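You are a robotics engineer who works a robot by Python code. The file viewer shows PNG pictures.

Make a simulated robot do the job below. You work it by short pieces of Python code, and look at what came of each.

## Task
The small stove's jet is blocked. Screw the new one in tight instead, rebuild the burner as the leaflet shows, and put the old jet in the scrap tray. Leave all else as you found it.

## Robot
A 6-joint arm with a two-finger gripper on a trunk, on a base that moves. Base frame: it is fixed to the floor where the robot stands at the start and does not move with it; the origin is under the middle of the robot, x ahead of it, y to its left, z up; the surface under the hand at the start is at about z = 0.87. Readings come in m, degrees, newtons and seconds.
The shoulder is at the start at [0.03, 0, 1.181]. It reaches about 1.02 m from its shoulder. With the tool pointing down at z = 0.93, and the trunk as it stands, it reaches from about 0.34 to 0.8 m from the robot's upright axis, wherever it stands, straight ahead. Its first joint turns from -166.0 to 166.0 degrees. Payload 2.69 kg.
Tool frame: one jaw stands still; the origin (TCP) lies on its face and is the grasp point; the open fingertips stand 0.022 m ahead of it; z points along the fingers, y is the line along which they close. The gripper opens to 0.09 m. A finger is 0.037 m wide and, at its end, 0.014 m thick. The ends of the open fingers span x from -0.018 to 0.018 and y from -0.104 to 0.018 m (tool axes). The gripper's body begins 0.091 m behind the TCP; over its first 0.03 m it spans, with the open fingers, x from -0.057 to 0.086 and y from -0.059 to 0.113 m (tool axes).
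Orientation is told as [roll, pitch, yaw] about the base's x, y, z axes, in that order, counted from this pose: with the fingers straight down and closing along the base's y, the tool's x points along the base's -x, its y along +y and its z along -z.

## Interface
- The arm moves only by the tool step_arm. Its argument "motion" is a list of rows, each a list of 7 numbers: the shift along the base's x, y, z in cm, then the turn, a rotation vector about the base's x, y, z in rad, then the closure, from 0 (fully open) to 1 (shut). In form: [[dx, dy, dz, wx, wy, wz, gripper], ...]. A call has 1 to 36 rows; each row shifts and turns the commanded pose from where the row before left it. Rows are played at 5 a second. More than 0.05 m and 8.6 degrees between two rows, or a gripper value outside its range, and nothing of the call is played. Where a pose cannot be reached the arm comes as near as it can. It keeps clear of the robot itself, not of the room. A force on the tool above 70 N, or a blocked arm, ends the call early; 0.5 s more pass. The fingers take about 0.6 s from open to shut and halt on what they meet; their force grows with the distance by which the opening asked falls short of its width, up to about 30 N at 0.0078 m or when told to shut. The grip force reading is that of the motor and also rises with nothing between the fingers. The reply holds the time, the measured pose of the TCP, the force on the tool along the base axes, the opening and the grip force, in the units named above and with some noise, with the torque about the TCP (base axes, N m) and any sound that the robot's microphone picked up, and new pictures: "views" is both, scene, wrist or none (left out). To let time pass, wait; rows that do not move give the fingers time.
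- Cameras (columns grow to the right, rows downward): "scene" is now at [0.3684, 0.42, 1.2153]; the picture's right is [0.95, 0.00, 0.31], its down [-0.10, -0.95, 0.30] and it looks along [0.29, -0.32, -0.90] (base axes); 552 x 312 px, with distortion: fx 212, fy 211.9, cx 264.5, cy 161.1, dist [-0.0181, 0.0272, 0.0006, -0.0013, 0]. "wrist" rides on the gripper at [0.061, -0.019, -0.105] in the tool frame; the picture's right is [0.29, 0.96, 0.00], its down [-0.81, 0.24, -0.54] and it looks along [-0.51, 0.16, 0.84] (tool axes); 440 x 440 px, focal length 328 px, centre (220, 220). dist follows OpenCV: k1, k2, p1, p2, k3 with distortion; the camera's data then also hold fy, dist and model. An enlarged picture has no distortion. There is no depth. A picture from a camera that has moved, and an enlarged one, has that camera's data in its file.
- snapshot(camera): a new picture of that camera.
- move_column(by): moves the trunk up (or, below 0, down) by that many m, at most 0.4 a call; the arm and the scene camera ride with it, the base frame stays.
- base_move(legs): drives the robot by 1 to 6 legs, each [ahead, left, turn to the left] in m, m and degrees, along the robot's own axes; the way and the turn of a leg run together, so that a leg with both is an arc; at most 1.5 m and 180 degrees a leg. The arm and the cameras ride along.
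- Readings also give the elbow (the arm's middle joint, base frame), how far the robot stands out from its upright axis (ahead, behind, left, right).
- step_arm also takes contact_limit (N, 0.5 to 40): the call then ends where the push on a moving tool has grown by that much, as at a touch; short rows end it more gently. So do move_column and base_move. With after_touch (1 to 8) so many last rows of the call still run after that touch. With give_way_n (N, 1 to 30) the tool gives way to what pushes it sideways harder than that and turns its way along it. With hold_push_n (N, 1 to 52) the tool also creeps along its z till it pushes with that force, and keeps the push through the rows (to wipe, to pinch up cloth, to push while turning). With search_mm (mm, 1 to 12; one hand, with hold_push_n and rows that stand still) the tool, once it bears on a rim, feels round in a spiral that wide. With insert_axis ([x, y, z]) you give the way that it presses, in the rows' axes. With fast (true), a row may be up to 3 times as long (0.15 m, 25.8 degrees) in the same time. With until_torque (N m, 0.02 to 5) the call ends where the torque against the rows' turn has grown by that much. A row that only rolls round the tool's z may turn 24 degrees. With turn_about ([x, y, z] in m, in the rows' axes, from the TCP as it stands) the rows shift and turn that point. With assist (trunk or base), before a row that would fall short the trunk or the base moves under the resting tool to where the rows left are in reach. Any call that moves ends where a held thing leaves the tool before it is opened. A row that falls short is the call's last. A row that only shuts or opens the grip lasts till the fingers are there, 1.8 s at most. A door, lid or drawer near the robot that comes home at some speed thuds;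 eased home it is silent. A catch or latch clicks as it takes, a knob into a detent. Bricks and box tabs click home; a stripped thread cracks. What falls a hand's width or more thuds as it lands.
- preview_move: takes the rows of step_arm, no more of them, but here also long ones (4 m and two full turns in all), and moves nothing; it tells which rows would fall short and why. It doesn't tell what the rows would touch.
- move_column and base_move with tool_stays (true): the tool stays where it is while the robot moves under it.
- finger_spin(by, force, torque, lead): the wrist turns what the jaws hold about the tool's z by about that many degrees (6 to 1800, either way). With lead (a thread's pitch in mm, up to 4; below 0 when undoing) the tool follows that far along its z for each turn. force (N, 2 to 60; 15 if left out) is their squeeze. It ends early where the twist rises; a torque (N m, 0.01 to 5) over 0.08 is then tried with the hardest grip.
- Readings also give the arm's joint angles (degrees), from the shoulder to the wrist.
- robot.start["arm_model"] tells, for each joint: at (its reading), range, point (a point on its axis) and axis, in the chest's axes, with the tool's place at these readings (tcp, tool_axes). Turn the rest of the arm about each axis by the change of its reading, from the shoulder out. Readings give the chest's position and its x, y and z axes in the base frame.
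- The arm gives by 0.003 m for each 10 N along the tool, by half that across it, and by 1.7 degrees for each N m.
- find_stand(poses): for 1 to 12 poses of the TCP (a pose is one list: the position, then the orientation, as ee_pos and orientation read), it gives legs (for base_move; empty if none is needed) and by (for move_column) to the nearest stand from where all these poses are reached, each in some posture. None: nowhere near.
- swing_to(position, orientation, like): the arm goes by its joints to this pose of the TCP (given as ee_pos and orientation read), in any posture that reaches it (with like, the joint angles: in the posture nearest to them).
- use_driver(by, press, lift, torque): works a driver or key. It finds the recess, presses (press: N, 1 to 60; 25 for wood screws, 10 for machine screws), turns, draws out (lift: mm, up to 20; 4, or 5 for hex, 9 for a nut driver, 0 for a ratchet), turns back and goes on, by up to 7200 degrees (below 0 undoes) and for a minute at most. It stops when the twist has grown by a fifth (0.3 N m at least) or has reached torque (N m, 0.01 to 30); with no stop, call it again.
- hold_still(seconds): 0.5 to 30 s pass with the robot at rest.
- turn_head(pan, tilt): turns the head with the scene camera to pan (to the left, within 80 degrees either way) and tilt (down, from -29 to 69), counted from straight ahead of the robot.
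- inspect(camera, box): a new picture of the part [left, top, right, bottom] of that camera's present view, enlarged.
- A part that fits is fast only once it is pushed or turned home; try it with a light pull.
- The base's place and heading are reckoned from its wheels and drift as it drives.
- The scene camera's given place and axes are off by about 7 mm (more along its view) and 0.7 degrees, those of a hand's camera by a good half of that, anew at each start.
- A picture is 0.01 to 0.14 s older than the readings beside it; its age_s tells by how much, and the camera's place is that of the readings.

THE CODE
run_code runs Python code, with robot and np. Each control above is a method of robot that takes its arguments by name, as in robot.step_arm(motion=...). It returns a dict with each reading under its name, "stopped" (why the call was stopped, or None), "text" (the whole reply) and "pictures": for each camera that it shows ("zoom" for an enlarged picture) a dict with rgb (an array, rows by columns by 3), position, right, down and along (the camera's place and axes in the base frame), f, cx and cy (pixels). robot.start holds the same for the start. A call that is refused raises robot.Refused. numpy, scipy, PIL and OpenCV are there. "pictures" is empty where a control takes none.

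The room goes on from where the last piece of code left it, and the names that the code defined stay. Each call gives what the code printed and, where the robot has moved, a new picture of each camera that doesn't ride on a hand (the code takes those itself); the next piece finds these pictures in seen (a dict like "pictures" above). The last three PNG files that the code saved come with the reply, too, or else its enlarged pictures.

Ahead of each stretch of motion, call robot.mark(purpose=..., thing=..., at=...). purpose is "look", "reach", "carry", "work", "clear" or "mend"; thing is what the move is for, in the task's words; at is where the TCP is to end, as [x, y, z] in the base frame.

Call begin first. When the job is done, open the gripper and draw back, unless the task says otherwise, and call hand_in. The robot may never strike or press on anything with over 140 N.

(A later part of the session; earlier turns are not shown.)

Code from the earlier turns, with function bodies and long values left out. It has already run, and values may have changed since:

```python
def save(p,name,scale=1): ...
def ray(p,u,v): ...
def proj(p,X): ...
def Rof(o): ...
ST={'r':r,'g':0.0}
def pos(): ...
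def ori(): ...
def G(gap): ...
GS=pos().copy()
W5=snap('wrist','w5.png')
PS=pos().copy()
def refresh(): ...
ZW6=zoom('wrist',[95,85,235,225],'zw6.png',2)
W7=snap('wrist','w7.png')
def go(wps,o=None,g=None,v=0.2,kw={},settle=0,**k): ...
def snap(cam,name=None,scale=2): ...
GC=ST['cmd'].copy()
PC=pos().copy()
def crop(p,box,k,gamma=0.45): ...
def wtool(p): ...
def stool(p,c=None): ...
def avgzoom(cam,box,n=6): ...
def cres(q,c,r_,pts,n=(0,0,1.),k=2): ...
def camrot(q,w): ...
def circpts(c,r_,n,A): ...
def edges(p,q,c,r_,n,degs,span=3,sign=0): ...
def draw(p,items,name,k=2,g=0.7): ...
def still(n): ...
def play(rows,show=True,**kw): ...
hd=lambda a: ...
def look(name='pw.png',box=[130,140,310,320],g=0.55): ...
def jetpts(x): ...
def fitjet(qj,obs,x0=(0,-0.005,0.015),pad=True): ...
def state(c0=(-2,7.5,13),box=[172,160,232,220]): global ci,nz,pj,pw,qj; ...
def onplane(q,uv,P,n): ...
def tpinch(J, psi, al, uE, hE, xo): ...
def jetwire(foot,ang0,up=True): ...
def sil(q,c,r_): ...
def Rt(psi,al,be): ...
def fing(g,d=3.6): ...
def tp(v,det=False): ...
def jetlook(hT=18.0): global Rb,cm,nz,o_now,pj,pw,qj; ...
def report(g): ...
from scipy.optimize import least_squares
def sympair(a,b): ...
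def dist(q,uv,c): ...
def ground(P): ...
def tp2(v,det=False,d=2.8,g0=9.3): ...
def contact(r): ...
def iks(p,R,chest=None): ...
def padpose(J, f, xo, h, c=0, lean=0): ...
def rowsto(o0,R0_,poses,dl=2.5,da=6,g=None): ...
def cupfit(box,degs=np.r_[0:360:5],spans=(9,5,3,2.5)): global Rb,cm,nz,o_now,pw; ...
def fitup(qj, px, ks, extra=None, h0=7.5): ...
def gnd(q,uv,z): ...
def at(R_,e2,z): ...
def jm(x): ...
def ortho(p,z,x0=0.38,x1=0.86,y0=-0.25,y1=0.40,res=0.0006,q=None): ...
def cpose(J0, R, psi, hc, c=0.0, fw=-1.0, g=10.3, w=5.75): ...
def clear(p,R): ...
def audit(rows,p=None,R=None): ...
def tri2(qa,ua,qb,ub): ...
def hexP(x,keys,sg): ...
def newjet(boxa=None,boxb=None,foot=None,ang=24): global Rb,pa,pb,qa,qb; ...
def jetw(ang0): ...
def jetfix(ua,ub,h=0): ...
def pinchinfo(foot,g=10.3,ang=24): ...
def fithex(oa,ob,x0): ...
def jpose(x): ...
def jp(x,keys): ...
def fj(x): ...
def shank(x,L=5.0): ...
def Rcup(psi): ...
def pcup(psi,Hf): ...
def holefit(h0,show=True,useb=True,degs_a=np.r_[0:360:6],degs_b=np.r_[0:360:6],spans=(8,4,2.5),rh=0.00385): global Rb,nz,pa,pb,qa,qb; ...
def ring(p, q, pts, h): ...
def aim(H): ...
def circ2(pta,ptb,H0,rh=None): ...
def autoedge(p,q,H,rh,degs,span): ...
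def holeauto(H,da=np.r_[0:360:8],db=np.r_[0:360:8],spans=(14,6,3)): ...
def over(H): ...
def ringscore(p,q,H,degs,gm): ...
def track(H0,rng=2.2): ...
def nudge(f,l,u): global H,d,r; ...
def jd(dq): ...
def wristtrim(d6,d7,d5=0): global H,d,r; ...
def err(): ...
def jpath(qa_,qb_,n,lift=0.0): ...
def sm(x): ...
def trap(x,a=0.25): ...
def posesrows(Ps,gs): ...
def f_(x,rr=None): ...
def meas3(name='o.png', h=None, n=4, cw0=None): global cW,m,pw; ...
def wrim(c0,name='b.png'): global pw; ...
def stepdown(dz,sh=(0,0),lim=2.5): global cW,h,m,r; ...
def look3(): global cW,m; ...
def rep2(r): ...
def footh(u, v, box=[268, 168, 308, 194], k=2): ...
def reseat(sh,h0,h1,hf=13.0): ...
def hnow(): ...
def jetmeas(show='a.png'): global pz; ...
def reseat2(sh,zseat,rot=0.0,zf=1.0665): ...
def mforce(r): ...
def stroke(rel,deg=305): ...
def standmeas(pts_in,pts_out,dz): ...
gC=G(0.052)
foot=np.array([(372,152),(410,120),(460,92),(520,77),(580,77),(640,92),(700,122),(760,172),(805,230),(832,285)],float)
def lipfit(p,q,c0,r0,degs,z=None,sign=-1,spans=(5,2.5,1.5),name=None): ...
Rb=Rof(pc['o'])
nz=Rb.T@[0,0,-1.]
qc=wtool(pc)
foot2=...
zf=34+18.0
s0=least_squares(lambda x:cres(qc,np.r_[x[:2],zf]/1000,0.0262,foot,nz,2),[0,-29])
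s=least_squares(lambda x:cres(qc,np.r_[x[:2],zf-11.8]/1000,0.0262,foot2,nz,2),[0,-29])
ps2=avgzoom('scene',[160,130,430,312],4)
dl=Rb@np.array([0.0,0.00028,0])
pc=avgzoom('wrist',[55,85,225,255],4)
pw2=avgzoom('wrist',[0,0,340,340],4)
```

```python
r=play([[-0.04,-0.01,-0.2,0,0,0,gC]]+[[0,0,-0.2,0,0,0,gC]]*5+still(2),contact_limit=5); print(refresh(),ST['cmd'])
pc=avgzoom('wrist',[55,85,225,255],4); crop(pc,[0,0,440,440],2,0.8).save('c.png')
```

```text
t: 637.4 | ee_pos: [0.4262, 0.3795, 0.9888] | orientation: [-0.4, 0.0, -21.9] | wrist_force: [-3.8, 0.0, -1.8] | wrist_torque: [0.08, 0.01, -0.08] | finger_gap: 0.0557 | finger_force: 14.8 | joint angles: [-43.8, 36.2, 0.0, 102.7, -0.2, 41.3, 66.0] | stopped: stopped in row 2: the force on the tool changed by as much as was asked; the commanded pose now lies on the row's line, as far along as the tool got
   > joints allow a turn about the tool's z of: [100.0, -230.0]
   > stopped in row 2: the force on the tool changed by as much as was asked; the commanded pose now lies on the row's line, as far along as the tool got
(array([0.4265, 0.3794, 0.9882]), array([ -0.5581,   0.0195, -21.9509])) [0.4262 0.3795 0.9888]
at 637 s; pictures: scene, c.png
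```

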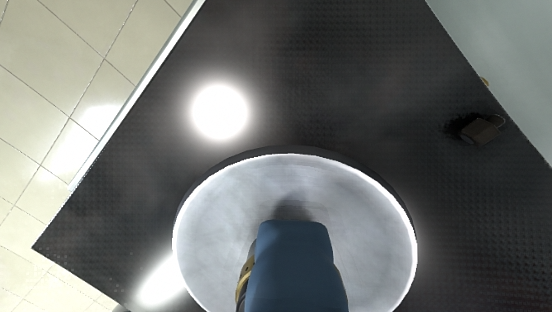

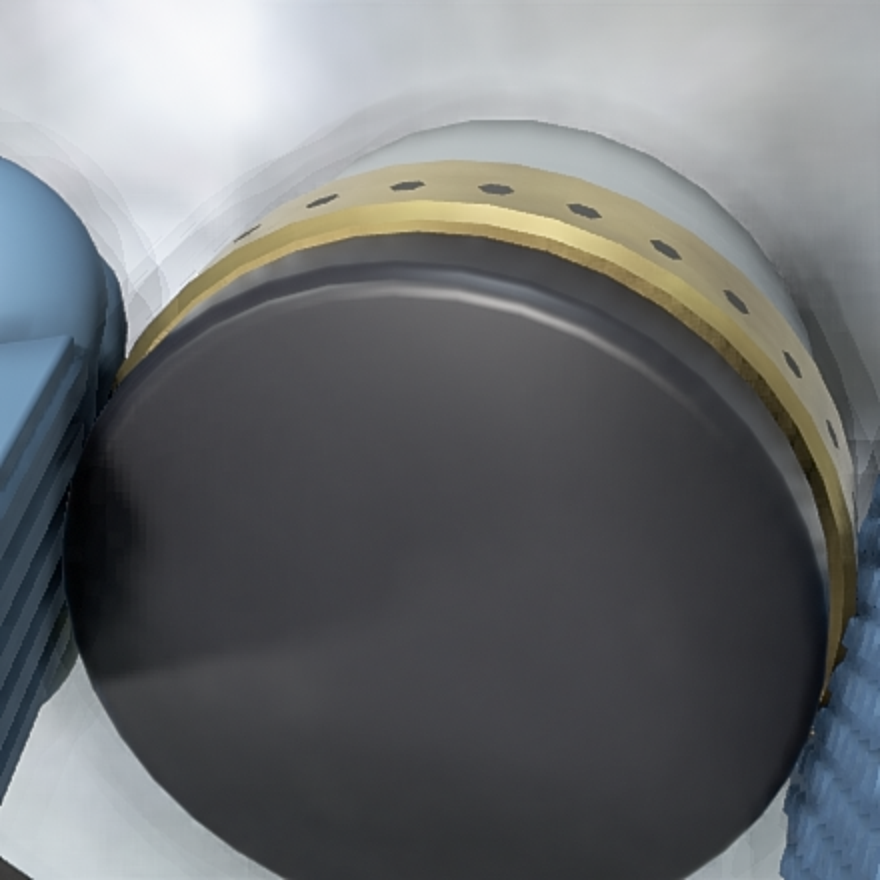

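```python
robot.mark(purpose='clear',thing='brass crown with its cap',at=[0.427,0.382,1.03])
Rb=Rof(ori()); dl=Rb@np.array([0.0005,0.0022,0])
r=play([[0,0,0,0,0,0,G(0.068)],[*(dl[:2]*100),0,0,0,0,G(0.068)]]+[[0,0,0,0,0,0,G(0.068)]]); print(refresh(),ST['cmd'])
pc=avgzoom('wrist',[55,85,225,255],4); crop(pc,[0,0,440,440],2,0.8).save('c.png')
ps2=avgzoom('scene',[215,220,365,312],4); crop(ps2,[0,0,ps2['rgb'].shape[1],ps2['rgb'].shape[0]],2,0.7).save('b.png')
```

```text
t: 638.4 | ee_pos: [0.4271, 0.3819, 0.9884] | orientation: [0.0, 0.1, -22.0] | wrist_force: [-0.1, -0.3, -0.7] | wrist_torque: [-0.01, 0.0, -0.04] | finger_gap: 0.0674 | finger_force: 0.0 | joint angles: [-43.9, 36.2, 0.0, 102.8, 0.1, 40.8, 65.8]
   > joints allow a turn about the tool's z of: [100.0, -230.0]
(array([0.4255, 0.3813, 0.9885]), array([ -0.0904,   0.0268, -21.9661])) [0.4266 0.3817 0.9888]
at 638 s; pictures: scene, c.png, b.png
```

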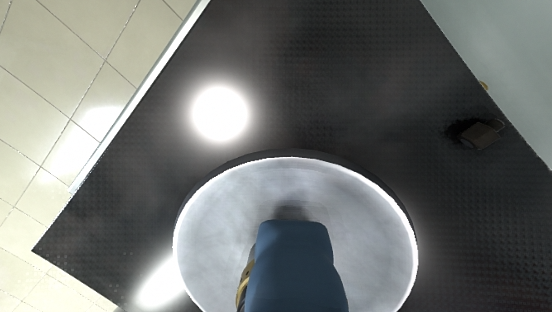

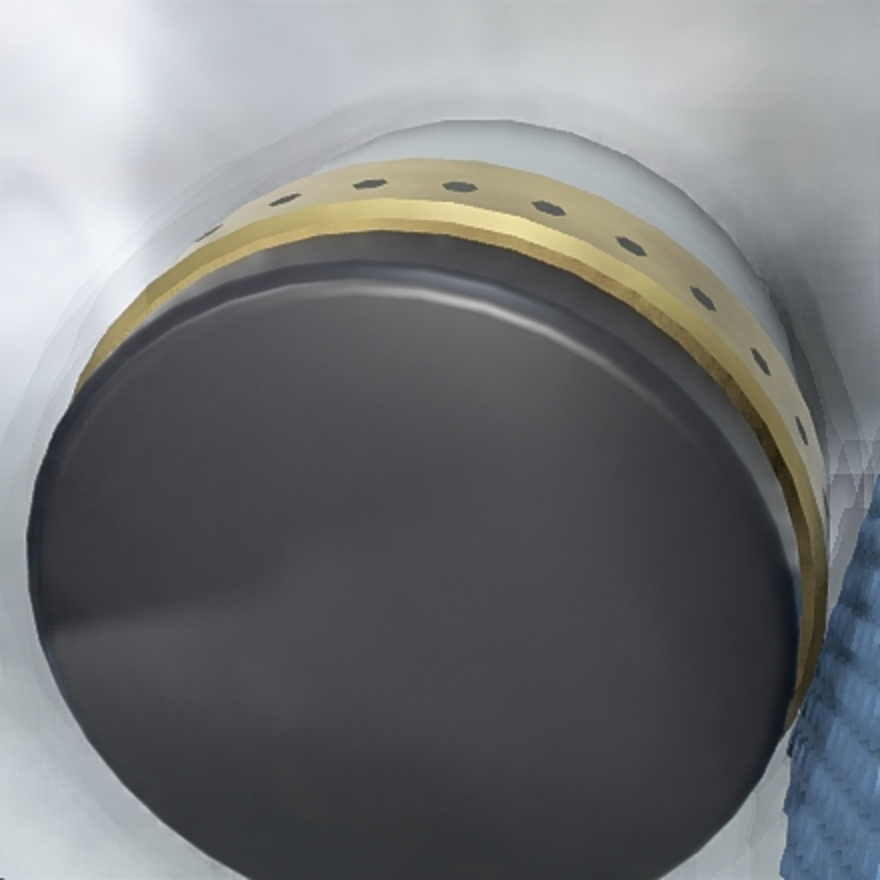

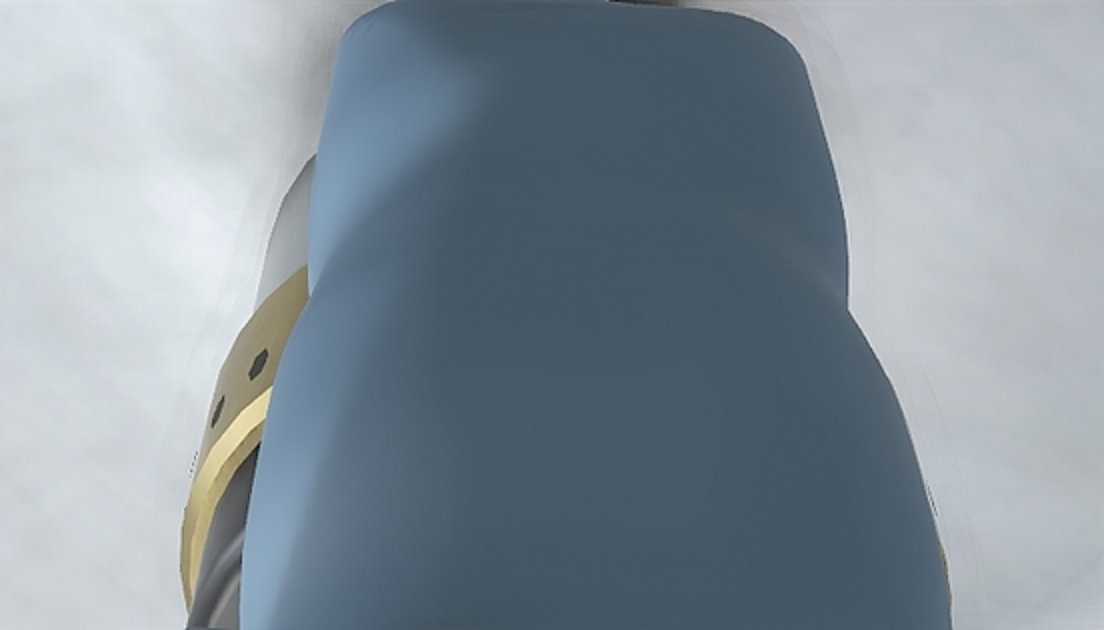

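```python
def walk(o,name,depth=0):
    if isinstance(o,dict):
        if 'rgb' in o and 'position' in o:
            yield name,o; return
        if depth<2:
            for k,v in list(o.items()): yield from walk(v,f'{name}[{k!r}]',depth+1)
    elif isinstance(o,(list,tuple)) and depth<2 and len(o)<200:
        for i,v in enumerate(o): yield from walk(v,f'{name}[{i}]',depth+1)
out=[]
for k,v in list(globals().items()):
    if k.startswith('__'): continue
    for nm,p_ in walk(v,k): out.append((nm,np.round(p_['position'],3).tolist(),p_['rgb'].shape[:2],round(p_['f']),np.round(p_.get('o',[0,0,0])).tolist()))
for o_ in out:
    if not o_[0].startswith('ims'): print(o_)
import os; print(sorted(os.listdir('.'))[-60:], len(os.listdir('.')))
```

```text
-140.0])
('ZA', [0.454, 0.259, 1.03], (315, 552), 1264, [-5.0, 61.0, -130.0])
('q1', [0.005, 0.078, -0.074], (315, 552), 782, [-0.0, -0.0, 24.0])
('W50', [0.712, 0.104, 1.145], (440, 440), 328, [-0.0, -0.0, -66.0])
('S50', [0.824, 0.095, 1.103], (312, 552), 212, [-0.0, -0.0, -66.0])
('W51', [0.713, 0.104, 1.113], (440, 440), 328, [1.0, -0.0, -66.0])
('pj', [0.559, 0.358, 1.079], (440, 440), 1204, [0.0, 0.0, 115.0])
('ZS50', [0.369, 0.431, 1.142], (315, 552), 781, [-0.0, 0.0, 24.0])
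('W52', [0.362, 0.318, 1.186], (440, 440), 328, [-0.0, 0.0, 24.0])
('W53', [0.714, 0.106, 1.136], (440, 440), 328, [-0.0, -0.0, -67.0])
('S53', [0.827, 0.096, 1.094], (312, 552), 212, [-0.0, -0.0, -67.0])
('W54', [0.714, 0.102, 1.089], (440, 440), 328, [-0.0, 0.0, -67.0])
('ZS51', [0.369, 0.432, 1.144], (315, 552), 782, [-0.0, -0.0, 24.0])
('W55', [0.36, 0.321, 1.188], (440, 440), 328, [-0.0, -0.0, 24.0])
('ZB', [0.369, 0.432, 1.144], (315, 552), 1039, [-0.0, -0.0, 24.0])
('w', [0.33, 0.346, 1.09], (440, 440), 328, [21.0, 72.0, -137.0])
('m0', [0.369, 0.432, 1.144], (315, 552), 1039, [-0.0, -0.0, 24.0])
('m1', [0.371, 0.432, 1.136], (315, 552), 1039, [-0.0, -0.0, 24.0])
('m2', [0.372, 0.43, 1.12], (315, 552), 1039, [0.0, 0.0, 24.0])
('m3', [0.38, 0.412, 1.13], (315, 552), 1039, [8.0, 0.0, 24.0])
('m4', [0.382, 0.411, 1.135], (315, 552), 1039, [8.0, 0.0, 24.0])
('m5', [0.395, 0.378, 1.142], (315, 552), 1039, [20.0, 0.0, 24.0])
('m6', [0.458, 0.275, 1.119], (315, 552), 1039, [-0.0, -0.0, -157.0])
('m_', [0.458, 0.275, 1.119], (315, 552), 1039, [-0.0, -0.0, -157.0])
('m7', [0.502, 0.348, 1.143], (315, 552), 1039, [-0.0, 0.0, -99.0])
('m8', [0.37, 0.431, 1.14], (315, 552), 1039, [-0.0, -0.0, 24.0])
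('m9', [0.374, 0.43, 1.135], (315, 552), 1039, [-0.0, 0.0, 24.0])
('m10', [0.373, 0.432, 1.12], (315, 552), 1039, [-0.0, 0.0, 24.0])
('m11', [0.383, 0.405, 1.138], (315, 552), 1039, [11.0, 0.0, 24.0])
('m12', [0.383, 0.405, 1.14], (315, 552), 1039, [10.0, -0.0, 24.0])
('m13', [0.394, 0.382, 1.142], (315, 552), 1039, [19.0, 0.0, 24.0])
('m14', [0.392, 0.383, 1.142], (315, 552), 1039, [19.0, -0.0, 24.0])
('m15', [0.455, 0.278, 1.126], (315, 552), 1039, [0.0, -0.0, -157.0])
('m16', [0.504, 0.345, 1.141], (315, 552), 1039, [-0.0, 0.0, -99.0])
('m17', [0.453, 0.278, 1.124], (315, 552), 1039, [1.0, -0.0, -157.0])
('m18', [0.502, 0.348, 1.141], (315, 552), 1039, [-0.0, -0.0, -99.0])
('Wk', [0.427, 0.282, 1.166], (440, 440), 328, [-18.0, -0.0, 140.0])
('m19', [0.452, 0.276, 1.125], (315, 552), 1039, [0.0, 0.0, -157.0])
('m20', [0.502, 0.347, 1.143], (315, 552), 1039, [0.0, -0.0, -99.0])
('m21', [0.375, 0.433, 1.142], (315, 552), 1039, [-0.0, 0.0, 24.0])
('m22', [0.468, 0.425, 1.136], (315, 552), 1039, [-0.0, 0.0, -39.0])
('m23', [0.465, 0.425, 1.134], (315, 552), 1039, [-0.0, 0.0, -39.0])
('m24', [0.466, 0.425, 1.121], (315, 552), 1039, [-0.0, 0.0, -39.0])
('m25', [0.389, 0.396, 1.137], (315, 552), 1039, [14.0, -0.0, 24.0])
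('m26', [0.393, 0.388, 1.143], (315, 552), 1039, [17.0, 0.0, 24.0])
('m27', [0.38, 0.342, 1.145], (315, 552), 1039, [18.0, -0.0, 99.0])
('m28', [0.436, 0.329, 1.146], (315, 552), 1039, [19.0, 0.0, -146.0])
('m29', [0.468, 0.282, 1.141], (315, 552), 1039, [-0.0, -0.0, -146.0])
('m30', [0.363, 0.425, 1.14], (315, 552), 1039, [-0.0, 0.0, 34.0])
('Sk', [0.363, 0.425, 1.14], (312, 552), 212, [-0.0, 0.0, 34.0])
('m31', [0.502, 0.362, 1.134], (315, 552), 1039, [-0.0, 0.0, -86.0])
('m32', [0.504, 0.364, 1.12], (315, 552), 1039, [-0.0, 0.0, -86.0])
('m33', [0.376, 0.355, 1.142], (315, 552), 1039, [17.0, 1.0, 84.0])
('m34', [0.445, 0.333, 1.144], (315, 552), 1039, [18.0, -0.0, -136.0])
('m35', [0.469, 0.308, 1.134], (315, 552), 1039, [6.0, -0.0, -136.0])
('m36', [0.349, 0.417, 1.133], (315, 552), 1039, [6.0, -0.0, 44.0])
('Sx', [0.348, 0.413, 1.12], (315, 552), 949, [0.0, 1.0, 44.0])
('Wx', [0.38, 0.307, 1.166], (440, 440), 328, [6.0, -0.0, 44.0])
('m37', [0.348, 0.413, 1.12], (315, 552), 1039, [0.0, 1.0, 44.0])
('m38', [0.348, 0.413, 1.142], (315, 552), 1039, [0.0, 0.0, 44.0])
('m39', [0.498, 0.384, 1.142], (315, 552), 1039, [0.0, -0.0, -76.0])
('m40', [0.499, 0.383, 1.12], (315, 552), 1039, [0.0, 0.0, -76.0])
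('m41', [0.394, 0.33, 1.144], (315, 552), 1039, [20.0, -0.0, 124.0])
('m42', [0.4, 0.334, 1.145], (315, 552), 1039, [22.0, -0.0, 124.0])
('m43', [0.414, 0.329, 1.148], (315, 552), 1039, [23.0, -0.0, 154.0])
('m44', [0.423, 0.331, 1.152], (315, 552), 1039, [23.0, -0.0, 178.0])
('m45', [0.421, 0.268, 1.131], (315, 552), 1039, [2.0, -0.0, 178.0])
('m46', [0.42, 0.264, 1.14], (315, 552), 1039, [0.0, -1.0, 178.0])
('m47', [0.41, 0.442, 1.139], (315, 552), 1039, [-0.0, -0.0, -2.0])
('m48', [0.409, 0.443, 1.12], (315, 552), 1039, [-0.0, -0.0, -2.0])
('m49', [0.324, 0.456, 1.082], (315, 552), 1039, [-20.0, -0.0, 38.0])
('m50', [0.29, 0.412, 1.086], (315, 552), 1039, [-21.0, -0.0, 62.0])
('m51', [0.283, 0.399, 1.079], (315, 552), 1039, [-22.0, -0.0, 68.0])
('m52', [0.323, 0.241, 1.075], (315, 552), 1022, [-26.0, 0.0, 140.0])
('m53', [0.336, 0.254, 1.093], (315, 552), 1022, [-18.0, -0.0, 140.0])
('ZWk', [0.427, 0.282, 1.166], (440, 440), 1445, [-18.0, -0.0, 140.0])
('pJ', [0.342, 0.262, 1.125], (315, 552), 1960, [-14.0, -1.0, 140.0])
('m54', [0.342, 0.262, 1.125], (315, 552), 1147, [-14.0, -1.0, 140.0])
('ps', [0.452, 0.36, 1.061], (315, 552), 1166, [-0.0, 0.0, 115.0])
('pS1', [0.672, 0.006, 1.086], (315, 552), 1108, [0.0, -2.0, 114.0])
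('pS2', [0.67, 0.005, 1.079], (315, 552), 1664, [0.0, -2.0, 114.0])
('pS3', [0.671, 0.006, 1.078], (315, 552), 1664, [0.0, -2.0, 114.0])
('pS4', [0.67, 0.007, 1.079], (315, 552), 1664, [1.0, -2.0, 114.0])
('pw', [0.361, 0.384, 1.11], (440, 440), 328, [-0.0, -0.0, -22.0])
('qj', [0.066, -0.018, -0.11], (440, 440), 1204, [0.0, 0.0, 115.0])
('qw', [0.066, -0.018, -0.11], (440, 440), 328, [-0.0, -0.0, -22.0])
('pf', [0.439, 0.291, 1.077], (440, 440), 1111, [29.0, -7.0, 39.0])
('pz', [0.825, 0.091, 1.07], (315, 552), 1413, [-0.0, 0.0, -67.0])
('qf', [0.066, -0.018, -0.11], (440, 440), 1111, [29.0, -7.0, 39.0])
('pf2', [0.439, 0.291, 1.077], (440, 440), 2408, [29.0, -7.0, 39.0])
('qf2', [0.066, -0.018, -0.11], (440, 440), 2408, [29.0, -7.0, 39.0])
('pf3', [0.439, 0.291, 1.077], (440, 440), 2408, [29.0, -7.0, 39.0])
('qf3', [0.066, -0.018, -0.11], (440, 440), 2408, [29.0, -7.0, 39.0])
('qs', [0.005, 0.078, -0.074], (312, 552), 212, [-0.0, -0.0, -22.0])
('S', [0.452, 0.36, 1.061], (312, 552), 212, [-0.0, 0.0, 115.0])
('qS', [0.005, 0.078, -0.074], (312, 552), 212, [-0.0, 0.0, 115.0])
('pa', [0.242, 0.44, 1.137], (440, 440), 1926, [-0.0, -0.0, -22.0])
('qa', [0.066, -0.018, -0.11], (440, 440), 1926, [-0.0, -0.0, -22.0])
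('pb', [0.329, 0.512, 1.094], (315, 552), 938, [-0.0, -0.0, -22.0])
('qb', [0.005, 0.078, -0.074], (315, 552), 1188, [18.0, 73.0, -140.0])
('q_', [0.005, 0.078, -0.074], (315, 552), 1188, [18.0, 73.0, -140.0])
("KREF['head']", [0.668, 0.008, 1.046], (315, 552), 1664, [-0.0, 0.0, 114.0])
("KREF['wrist']", [0.779, -0.0, 1.089], (440, 440), 1032, [-0.0, 0.0, 114.0])
('pc', [0.362, 0.387, 1.094], (440, 440), 850, [-0.0, 0.0, -22.0])
('qc', [0.066, -0.018, -0.11], (440, 440), 850, [-0.0, -0.0, -22.0])
('pw2', [0.362, 0.385, 1.094], (440, 440), 425, [-0.0, -0.0, -22.0])
('ps2', [0.449, 0.459, 1.051], (315, 552), 723, [-0.0, 0.0, -22.0])
['zs10.png', 'zs12.png', 'zs14.png', 'zs15.png', 'zs16.png', 'zs17.png', 'zs18.png', 'zs18b.png', 'zs19.png', 'zs2.png', 'zs20.png', 'zs21.png', 'zs22.png', 'zs23.png', 'zs24.png', 'zs25.png', 'zs26.png', 'zs27.png', 'zs27b.png', 'zs28.png', 'zs29.png', 'zs2b.png', 'zs30.png', 'zs31.png', 'zs32.png', 'zs34.png', 'zs35.png', 'zs36.png', 'zs37.png', 'zs38.png', 'zs39.png', 'zs40.png', 'zs41.png', 'zs42.png', 'zs43.png', 'zs50.png', 'zs51.png', 'zs6.png', 'zw1.png', 'zw10.png', 'zw12.png', 'zw12b.png', 'zw14.png', 'zw2.png', 'zw31.png', 'zw31b.png', 'zw32.png', 'zw33.png', 'zw33b.png', 'zw34.png', 'zw35.png', 'zw36.png', 'zw37.png', 'zw38.png', 'zw39.png', 'zw40.png', 'zw41.png', 'zw42.png', 'zw43.png', 'zw6.png'] 197
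at 638 s; pictures: none, as the robot has not moved
```

```python
for o_ in out[:45]: print(o_)
print(PS,GS,PC,GC)
```

```text
("seen['scene']", [0.449, 0.459, 1.051], (312, 552), 212, [0, 0, 0])
('S0', [0.368, 0.42, 1.215], (312, 552), 212, [0, 0, 0])
('W0', [0.274, 0.32, 1.254], (440, 440), 328, [-0.0, 0.0, -0.0])
('Z1', [0.368, 0.42, 1.215], (315, 552), 412, [0, 0, 0])
('Z2', [0.368, 0.42, 1.215], (315, 552), 634, [0, 0, 0])
('Z3', [0.368, 0.42, 1.215], (315, 552), 391, [0, 0, 0])
('S1', [0.415, 0.392, 1.257], (312, 552), 212, [0, 0, 0])
('Z4', [0.415, 0.392, 1.257], (315, 552), 491, [0, 0, 0])
('Z5', [0.415, 0.392, 1.257], (315, 552), 829, [0, 0, 0])
('Z6', [0.415, 0.392, 1.257], (315, 552), 554, [0, 0, 0])
('W1', [0.275, 0.32, 1.253], (440, 440), 328, [-0.0, 0.0, 0.0])
('ZW1', [0.275, 0.32, 1.253], (440, 440), 722, [0, 0, 0])
('W2', [0.308, 0.387, 1.178], (440, 440), 328, [-0.0, -0.0, -22.0])
('S2', [0.435, 0.446, 1.139], (312, 552), 212, [0, 0, 0])
('ZW2', [0.308, 0.387, 1.178], (440, 440), 722, [0, 0, 0])
('ZS2', [0.435, 0.446, 1.139], (315, 552), 469, [0, 0, 0])
('ZS2b', [0.435, 0.446, 1.139], (315, 552), 391, [0, 0, 0])
('W3', [0.298, 0.383, 1.104], (440, 440), 328, [-0.0, -0.0, -22.0])
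('W3b', [0.298, 0.382, 1.105], (440, 440), 328, [-0.0, -0.0, -22.0])
('S3', [0.422, 0.44, 1.066], (312, 552), 212, [-0.0, 0.0, -22.0])
('W4', [0.298, 0.383, 1.179], (440, 440), 328, [-0.0, 0.0, -22.0])
('S4', [0.424, 0.441, 1.141], (312, 552), 212, [0.0, 0.0, -22.0])
('pS', [0.448, 0.456, 1.056], (312, 552), 212, [-0.0, -0.0, -22.0])
('W5', [0.47, -0.097, 1.04], (440, 440), 328, [-0.0, -0.0, -22.0])
('S5', [0.593, -0.038, 1.002], (312, 552), 212, [-0.0, -0.0, -22.0])
('W6', [0.357, 0.385, 1.142], (440, 440), 328, [0.0, 0.0, -22.0])
('S6', [0.482, 0.445, 1.103], (312, 552), 212, [0.0, 0.0, -22.0])
('ZW6', [0.357, 0.385, 1.142], (440, 440), 1032, [0.0, 0.0, -22.0])
('ZS6', [0.482, 0.445, 1.103], (315, 552), 605, [0.0, 0.0, -22.0])
('capTop[0][0]', [0.357, 0.385, 1.142], (440, 440), 1032, [0.0, 0.0, -22.0])
('capTop[1][0]', [0.482, 0.445, 1.103], (315, 552), 605, [0.0, 0.0, -22.0])
('W7', [0.364, 0.389, 1.084], (440, 440), 328, [-0.0, -0.0, -22.0])
('W8', [0.363, 0.386, 1.085], (440, 440), 328, [-0.0, -0.0, -22.0])
('W9', [0.362, 0.385, 1.127], (440, 440), 328, [-0.0, 0.0, -22.0])
('S9', [0.487, 0.444, 1.087], (312, 552), 212, [-0.0, 0.0, -22.0])
('W10', [0.242, 0.433, 1.077], (440, 440), 328, [-0.0, 0.0, -22.0])
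('S10', [0.367, 0.491, 1.039], (312, 552), 212, [-0.0, 0.0, -22.0])
('ZW10', [0.242, 0.433, 1.077], (440, 440), 1256, [-0.0, 0.0, -22.0])
('ZS10', [0.367, 0.491, 1.039], (315, 552), 701, [-0.0, 0.0, -22.0])
('W11', [0.242, 0.432, 1.077], (440, 440), 328, [-0.0, 0.0, -22.0])
('W12', [0.717, 0.105, 1.14], (440, 440), 328, [0.0, -0.0, -69.0])
('S12', [0.845, 0.054, 1.103], (312, 552), 212, [0.0, -0.0, -69.0])
('ZW12', [0.717, 0.105, 1.14], (440, 440), 628, [0.0, -0.0, -69.0])
('ZS12', [0.845, 0.054, 1.103], (315, 552), 512, [0.0, -0.0, -69.0])
('ZW12b', [0.717, 0.105, 1.14], (440, 440), 1979, [0.0, -0.0, -69.0])
[ 0.5352 -0.1022  0.9191] [0.3628 0.3759 0.999 ] [0.306  0.4269 0.9717] [0.4272 0.3802 0.9803]
at 638 s; pictures: none, as the robot has not moved
```

```python
pw=avgzoom('wrist',[0,0,440,440],1) if False else snap('wrist')
crop(W7,[20,60,260,300],4,0.8).save('a.png'); crop(pw,[20,60,260,300],4,0.8).save('b.png'); print(W7['tcp'],pw['tcp'],W7['o'],pw['o'])
crop(ZW6,[0,0,440,440],2,0.8).save('c.png')
```

```text
[0.4273 0.3833 0.9795] [0.4255 0.3813 0.9885] [ -0.2177  -0.0964 -22.1771] [ -0.0904   0.0268 -21.9661]
at 638 s; pictures: a.png, b.png, c.png
```

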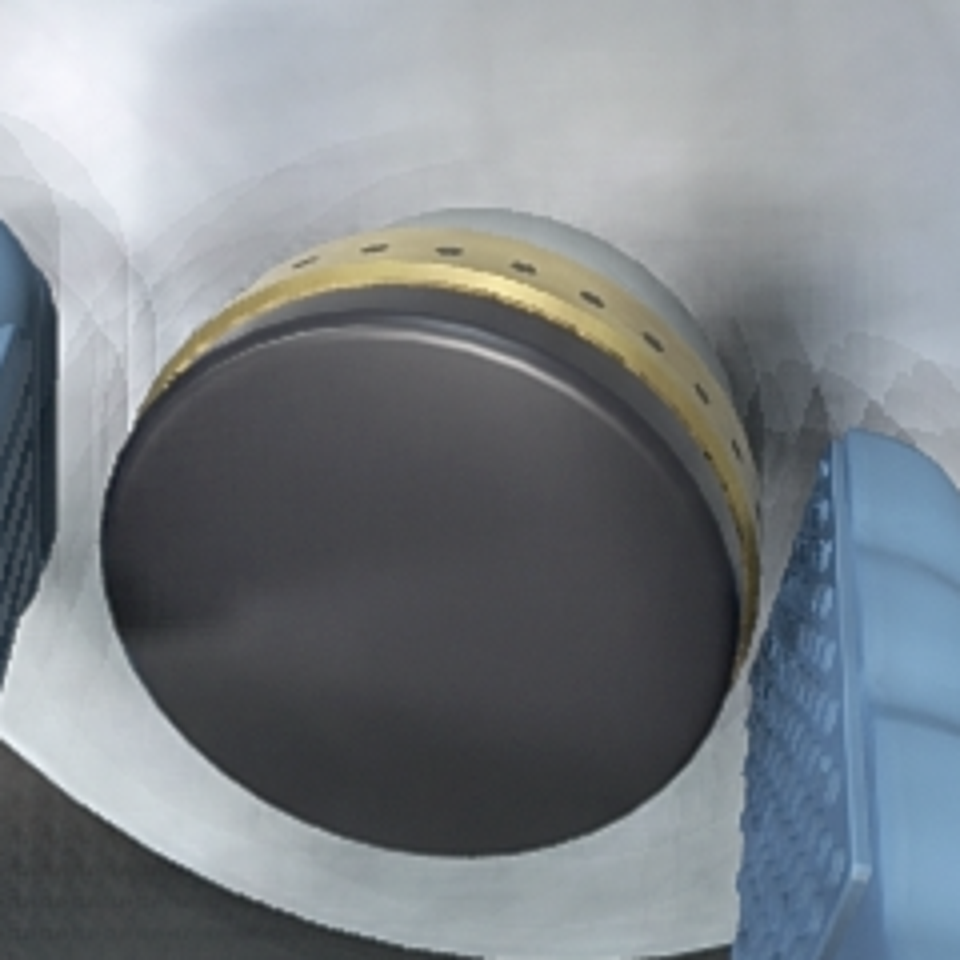

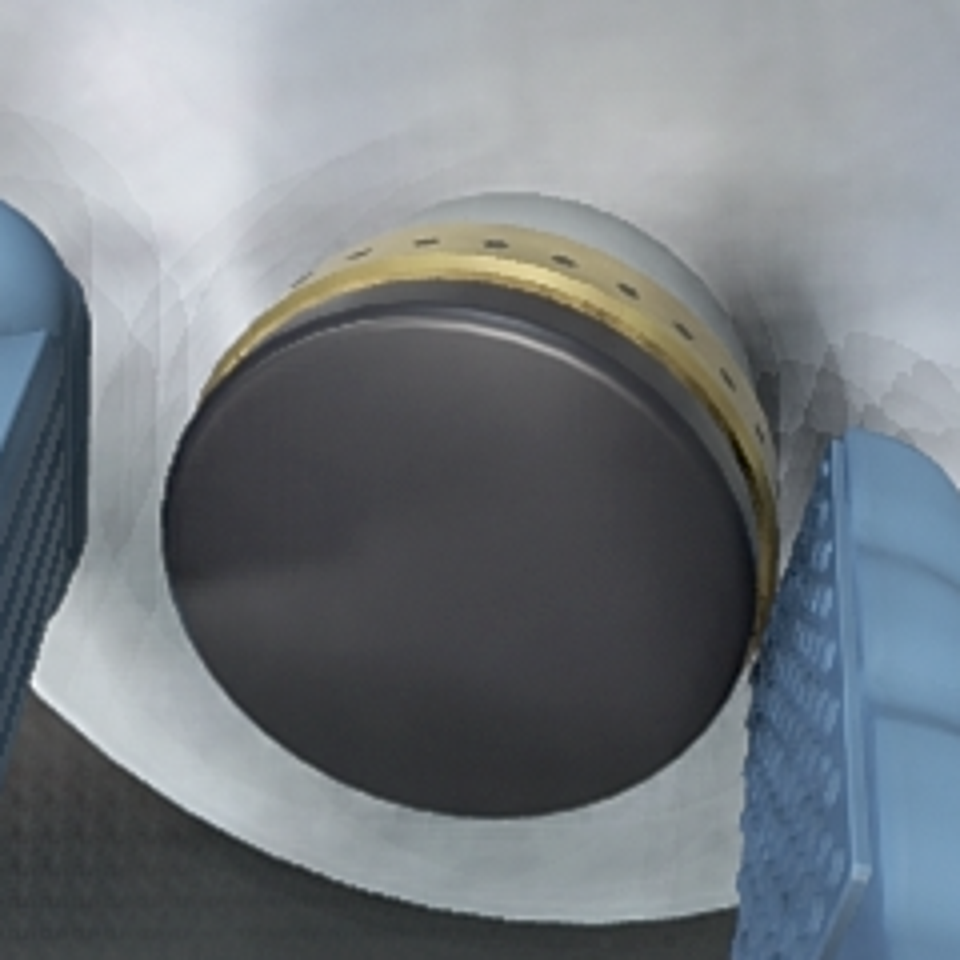

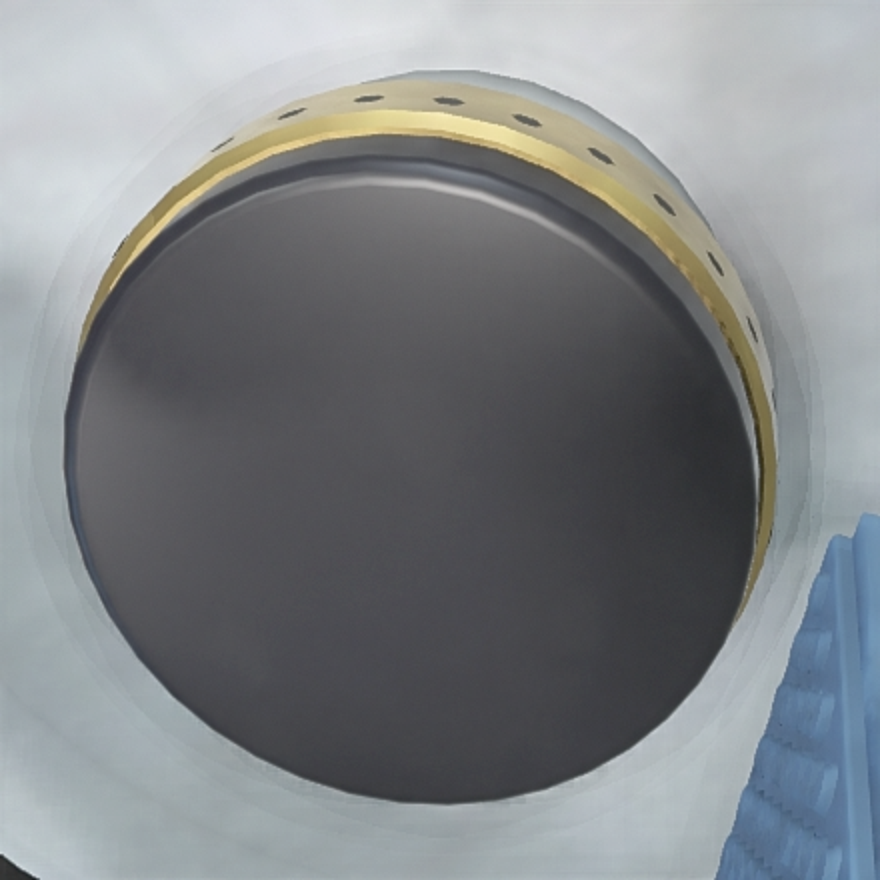

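```python
def circfit(p,q,c0,r_,degs,sign,spans=(4,2,1.2),chan=None,n=None,free=(0,1,2)):
    R=Rof(p['o']); nz=R.T@[0,0,-1.] if n is None else n; x=np.array(c0,float); pp=p
    if chan is not None: pp=dict(p,rgb=np.repeat((np.asarray(p['rgb']).astype(float)@np.array(chan))[...,None],3,2))
    for sp in spans:
        uv=proj(q,circpts(x/1000,r_/1000,nz,np.radians(degs))); ok=(uv[:,0]>5)&(uv[:,1]>5)&(uv[:,0]<p['rgb'].shape[1]-5)&(uv[:,1]<p['rgb'].shape[0]-5)
        E=edges(pp,q,x/1000,r_/1000,nz,degs[ok],sp,sign)
        def f(y):
            x_=x.copy(); x_[list(free)]=y; return cres(q,x_/1000,r_/1000,E,nz,1)
        s=least_squares(f,x[list(free)],loss='cauchy',f_scale=0.15); x[list(free)]=s.x
    return x,np.median(np.abs(s.fun)),E
ims_=[]
for p_,c0 in ((W7,np.array([1.5,-33.5,0.])),(pw,np.array([0,-31.3,9.]))):
    q=wtool(p_)
    L_,e0,E0=circfit(p_,q,c0+[0,0,21],75.3,np.r_[0:360:3],-1,spans=(7,3,1.5))
    C_,e1_,E1x=circfit(p_,q,c0+[0,0,-14.5],27.8,np.r_[110:300:3],1)
    B_,e2_,E2x=circfit(p_,q,c0+[0,0,2],28.7,np.r_[-50:75:2],-1,chan=[1,1,-2.])
    print('lip',L_.round(1),round(e0,2),'| cap-lip',(C_-L_).round(1),round(e1_,2),'| band-lip',(B_-L_).round(1),round(e2_,2))
    ims_.append((p_,[(E0,'red'),(E1x,'lime'),(E2x,'blue')]))
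draw(*ims_[0],'a.png',2,0.9); draw(*ims_[1],'b.png',2,0.9)
```

```text
lip [  0.1 -33.   20.4] 0.08 | cap-lip [ -1.7  -0.1 -30.3] 0.04 | band-lip [  0.5   0.5 -15.1] 0.03
lip [  0.1 -31.   28.8] 0.1 | cap-lip [ -3.1  -0.2 -30.3] 0.04 | band-lip [ -0.6   0.7 -15.1] 0.05
at 638 s; pictures: a.png, b.png
```

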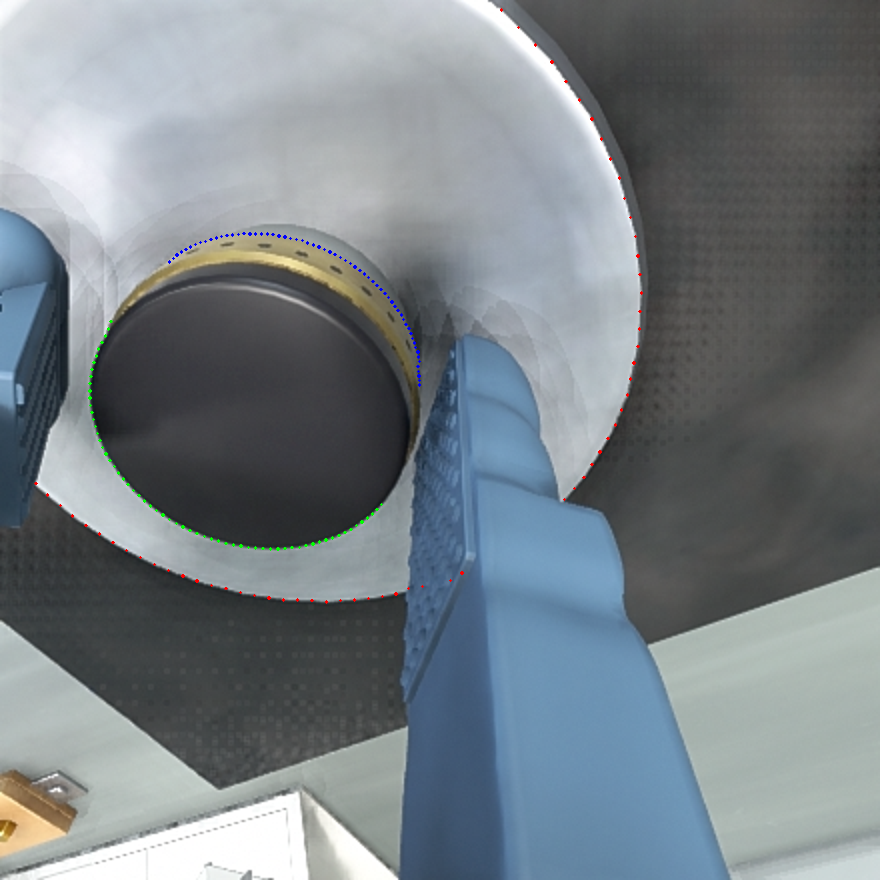

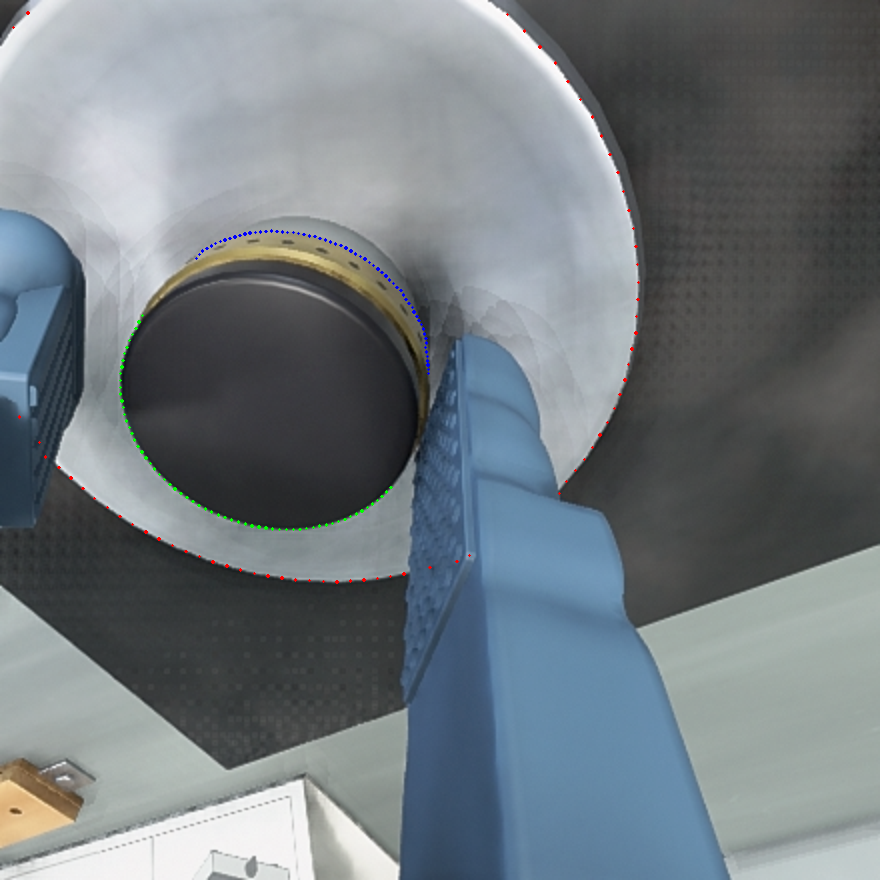

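```python
c0=ST['cmd'].copy(); o=[0,0,-21.8]; Rc=Rof(o); hov=np.r_[np.array(PS[:2])+0.004*Rc[:2,1],0.965]
robot.mark(purpose='reach',thing='pan support',at=np.round(PS,4).tolist())
r=go([c0+[0,0,0.065],np.r_[hov[:2],1.035],hov],o,G(0.025),v=0.22,blend=0.03,gspan=(0.25,0.7),settle=1)
pw=snap('wrist','w.png'); pS=snap('scene','s.png'); save(W5,'a.png',2)
```

```text
t: 643.0 | ee_pos: [0.5386, -0.0975, 0.9656] | orientation: [0.5, 0.0, -21.5] | wrist_force: [0.5, 0.7, -0.6] | wrist_torque: [0.0, 0.04, 0.03] | finger_gap: 0.0247 | finger_force: 0.0 | joint angles: [11.1, 35.2, 0.0, 109.7, 0.7, 34.8, 9.9]
   > joints allow a turn about the tool's z of: [160.0, -180.0]
  cmd [ 0.5367 -0.0985  0.965 ] cam pose [ 0.5377 -0.0971  0.9651] [  0.3855  -0.0277 -21.4756]
at 643 s; pictures: scene, w.png, s.png, a.png
```

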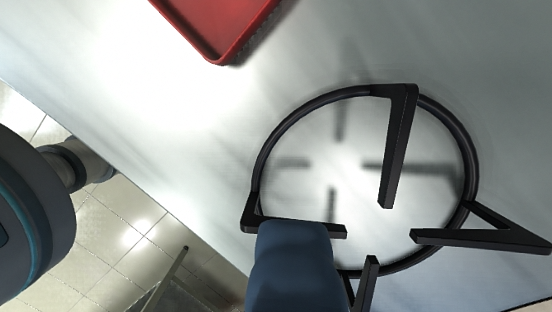

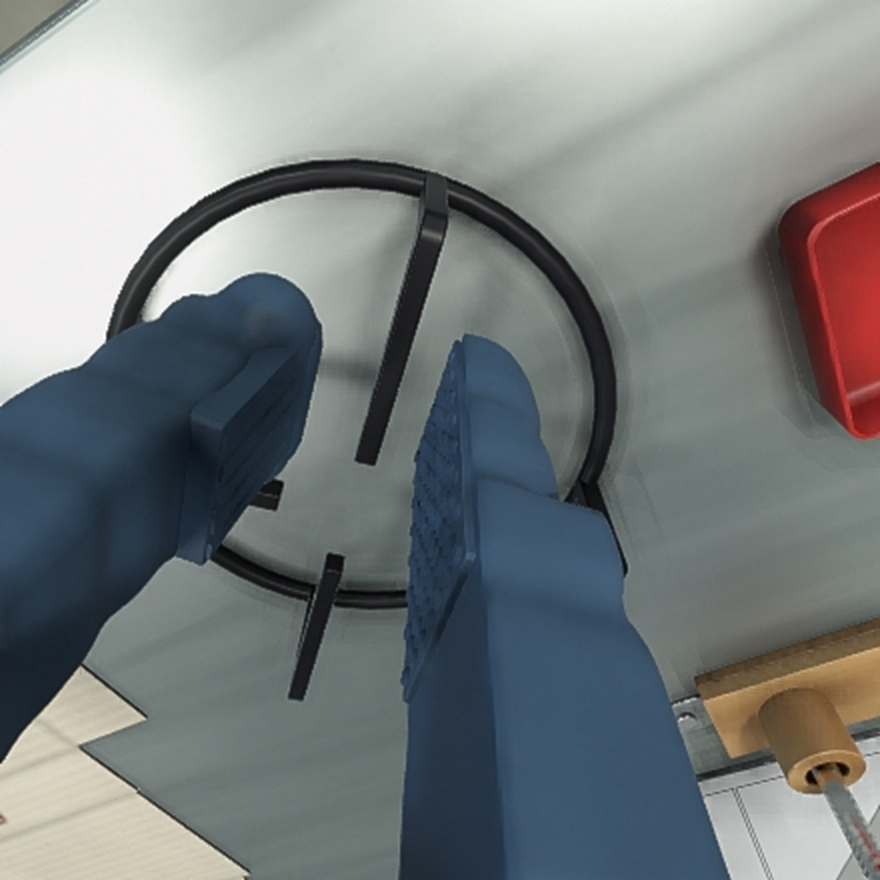

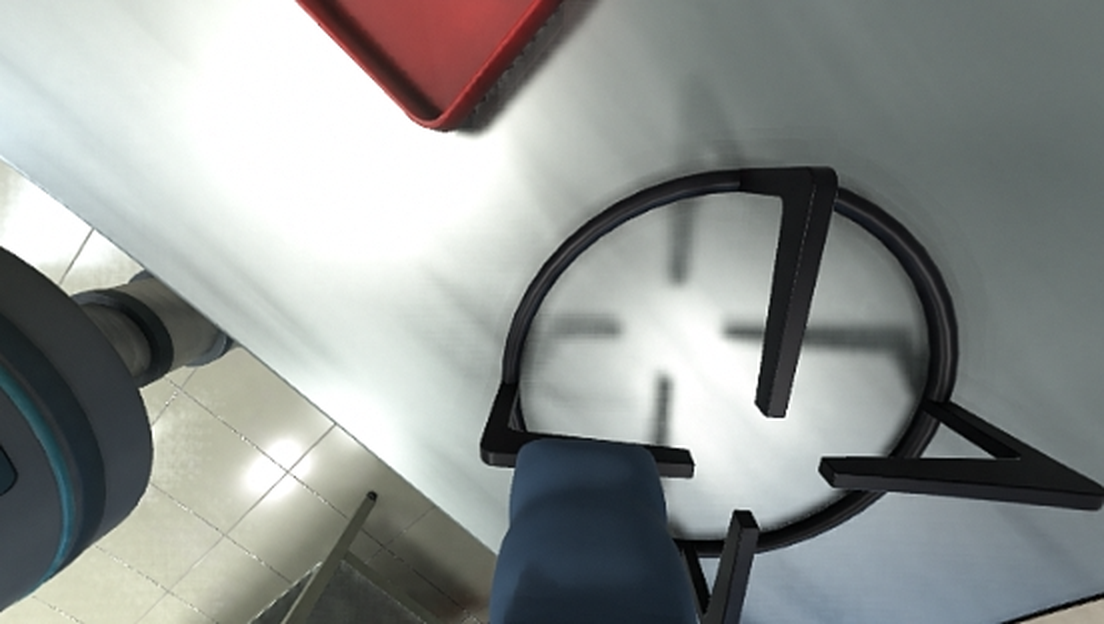

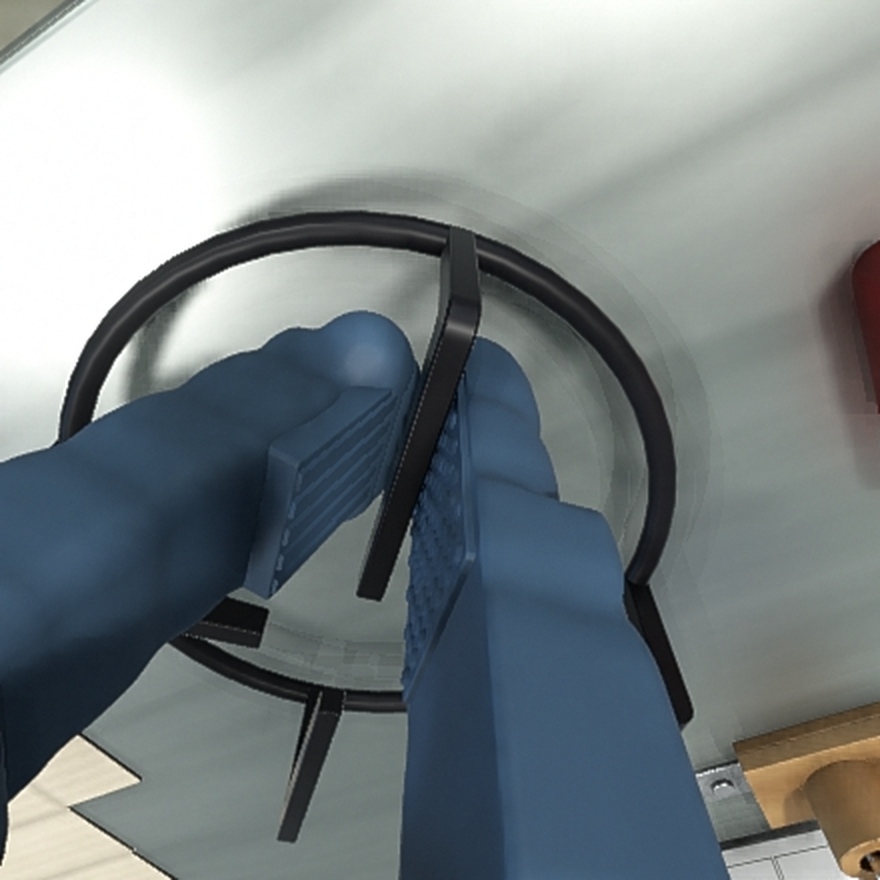

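```python
def tz(p,u,v,z):
    o_,d_=ray(wtool(p),u/2,v/2); return (o_+d_*(z/1000-o_[2])/d_[2])*1000
for zh in (-8,-5,-2):
    print(zh,'held',[tz(W5,u,v,zh)[:2].round(1) for u,v in ((357,596),(380,601),(447,333),(475,338))],'now',[tz(pw,u,v,zh+46)[:2].round(1) for u,v in ((355,461),(375,465),(421,236),(446,240))])
```

```text
-8 held [array([-38. ,  -5.6]), array([-38. ,  -0.5]), array([25.6, -5. ]), array([26.1, -0.2])] now [array([-35.5, -11.8]), array([-35.2,  -6.3]), array([ 27.6, -11.3]), array([28.4, -5.7])]
-5 held [array([-41. ,  -5.2]), array([-41. ,   0.1]), array([24.4, -4.6]), array([24.9,  0.3])] now [array([-37.6, -11.7]), array([-37.3,  -6.1]), array([ 26.9, -11.2]), array([27.6, -5.5])]
-2 held [array([-44.1,  -4.8]), array([-44.1,   0.6]), array([23.2, -4.2]), array([23.7,  0.8])] now [array([-39.7, -11.6]), array([-39.3,  -5.8]), array([ 26.1, -11. ]), array([26.9, -5.2])]
at 643 s; pictures: none, as the robot has not moved
```

```python
Rb=Rof(ori()); dl=Rb@np.array([0.001,-0.0025,0]); gO=ST['g']
r=play([[*(dl[:2]*60),-0.9,0,0,0,gO],[*(dl[:2]*40),-1.0,0,0,0,gO]],show=False)
r=play([[0,0,-0.45,0,0,0,G(0.02)]]*6,contact_limit=4); print(refresh())
pw=snap('wrist','w.png')
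```

```text
t: 645.5 | ee_pos: [0.5357, -0.0996, 0.9178] | orientation: [0.5, 0.1, -21.5] | wrist_force: [-0.2, 0.9, 0.1] | wrist_torque: [0.01, 0.06, 0.04] | finger_gap: 0.0195 | finger_force: 0.1 | joint angles: [11.4, 40.3, 0.0, 110.2, 0.9, 29.4, 9.4]
   > joints allow a turn about the tool's z of: [160.0, -180.0]
(array([ 0.5336, -0.1002,  0.9189]), array([  0.4262,   0.0602, -21.5635]))
at 646 s; pictures: scene, w.png
```

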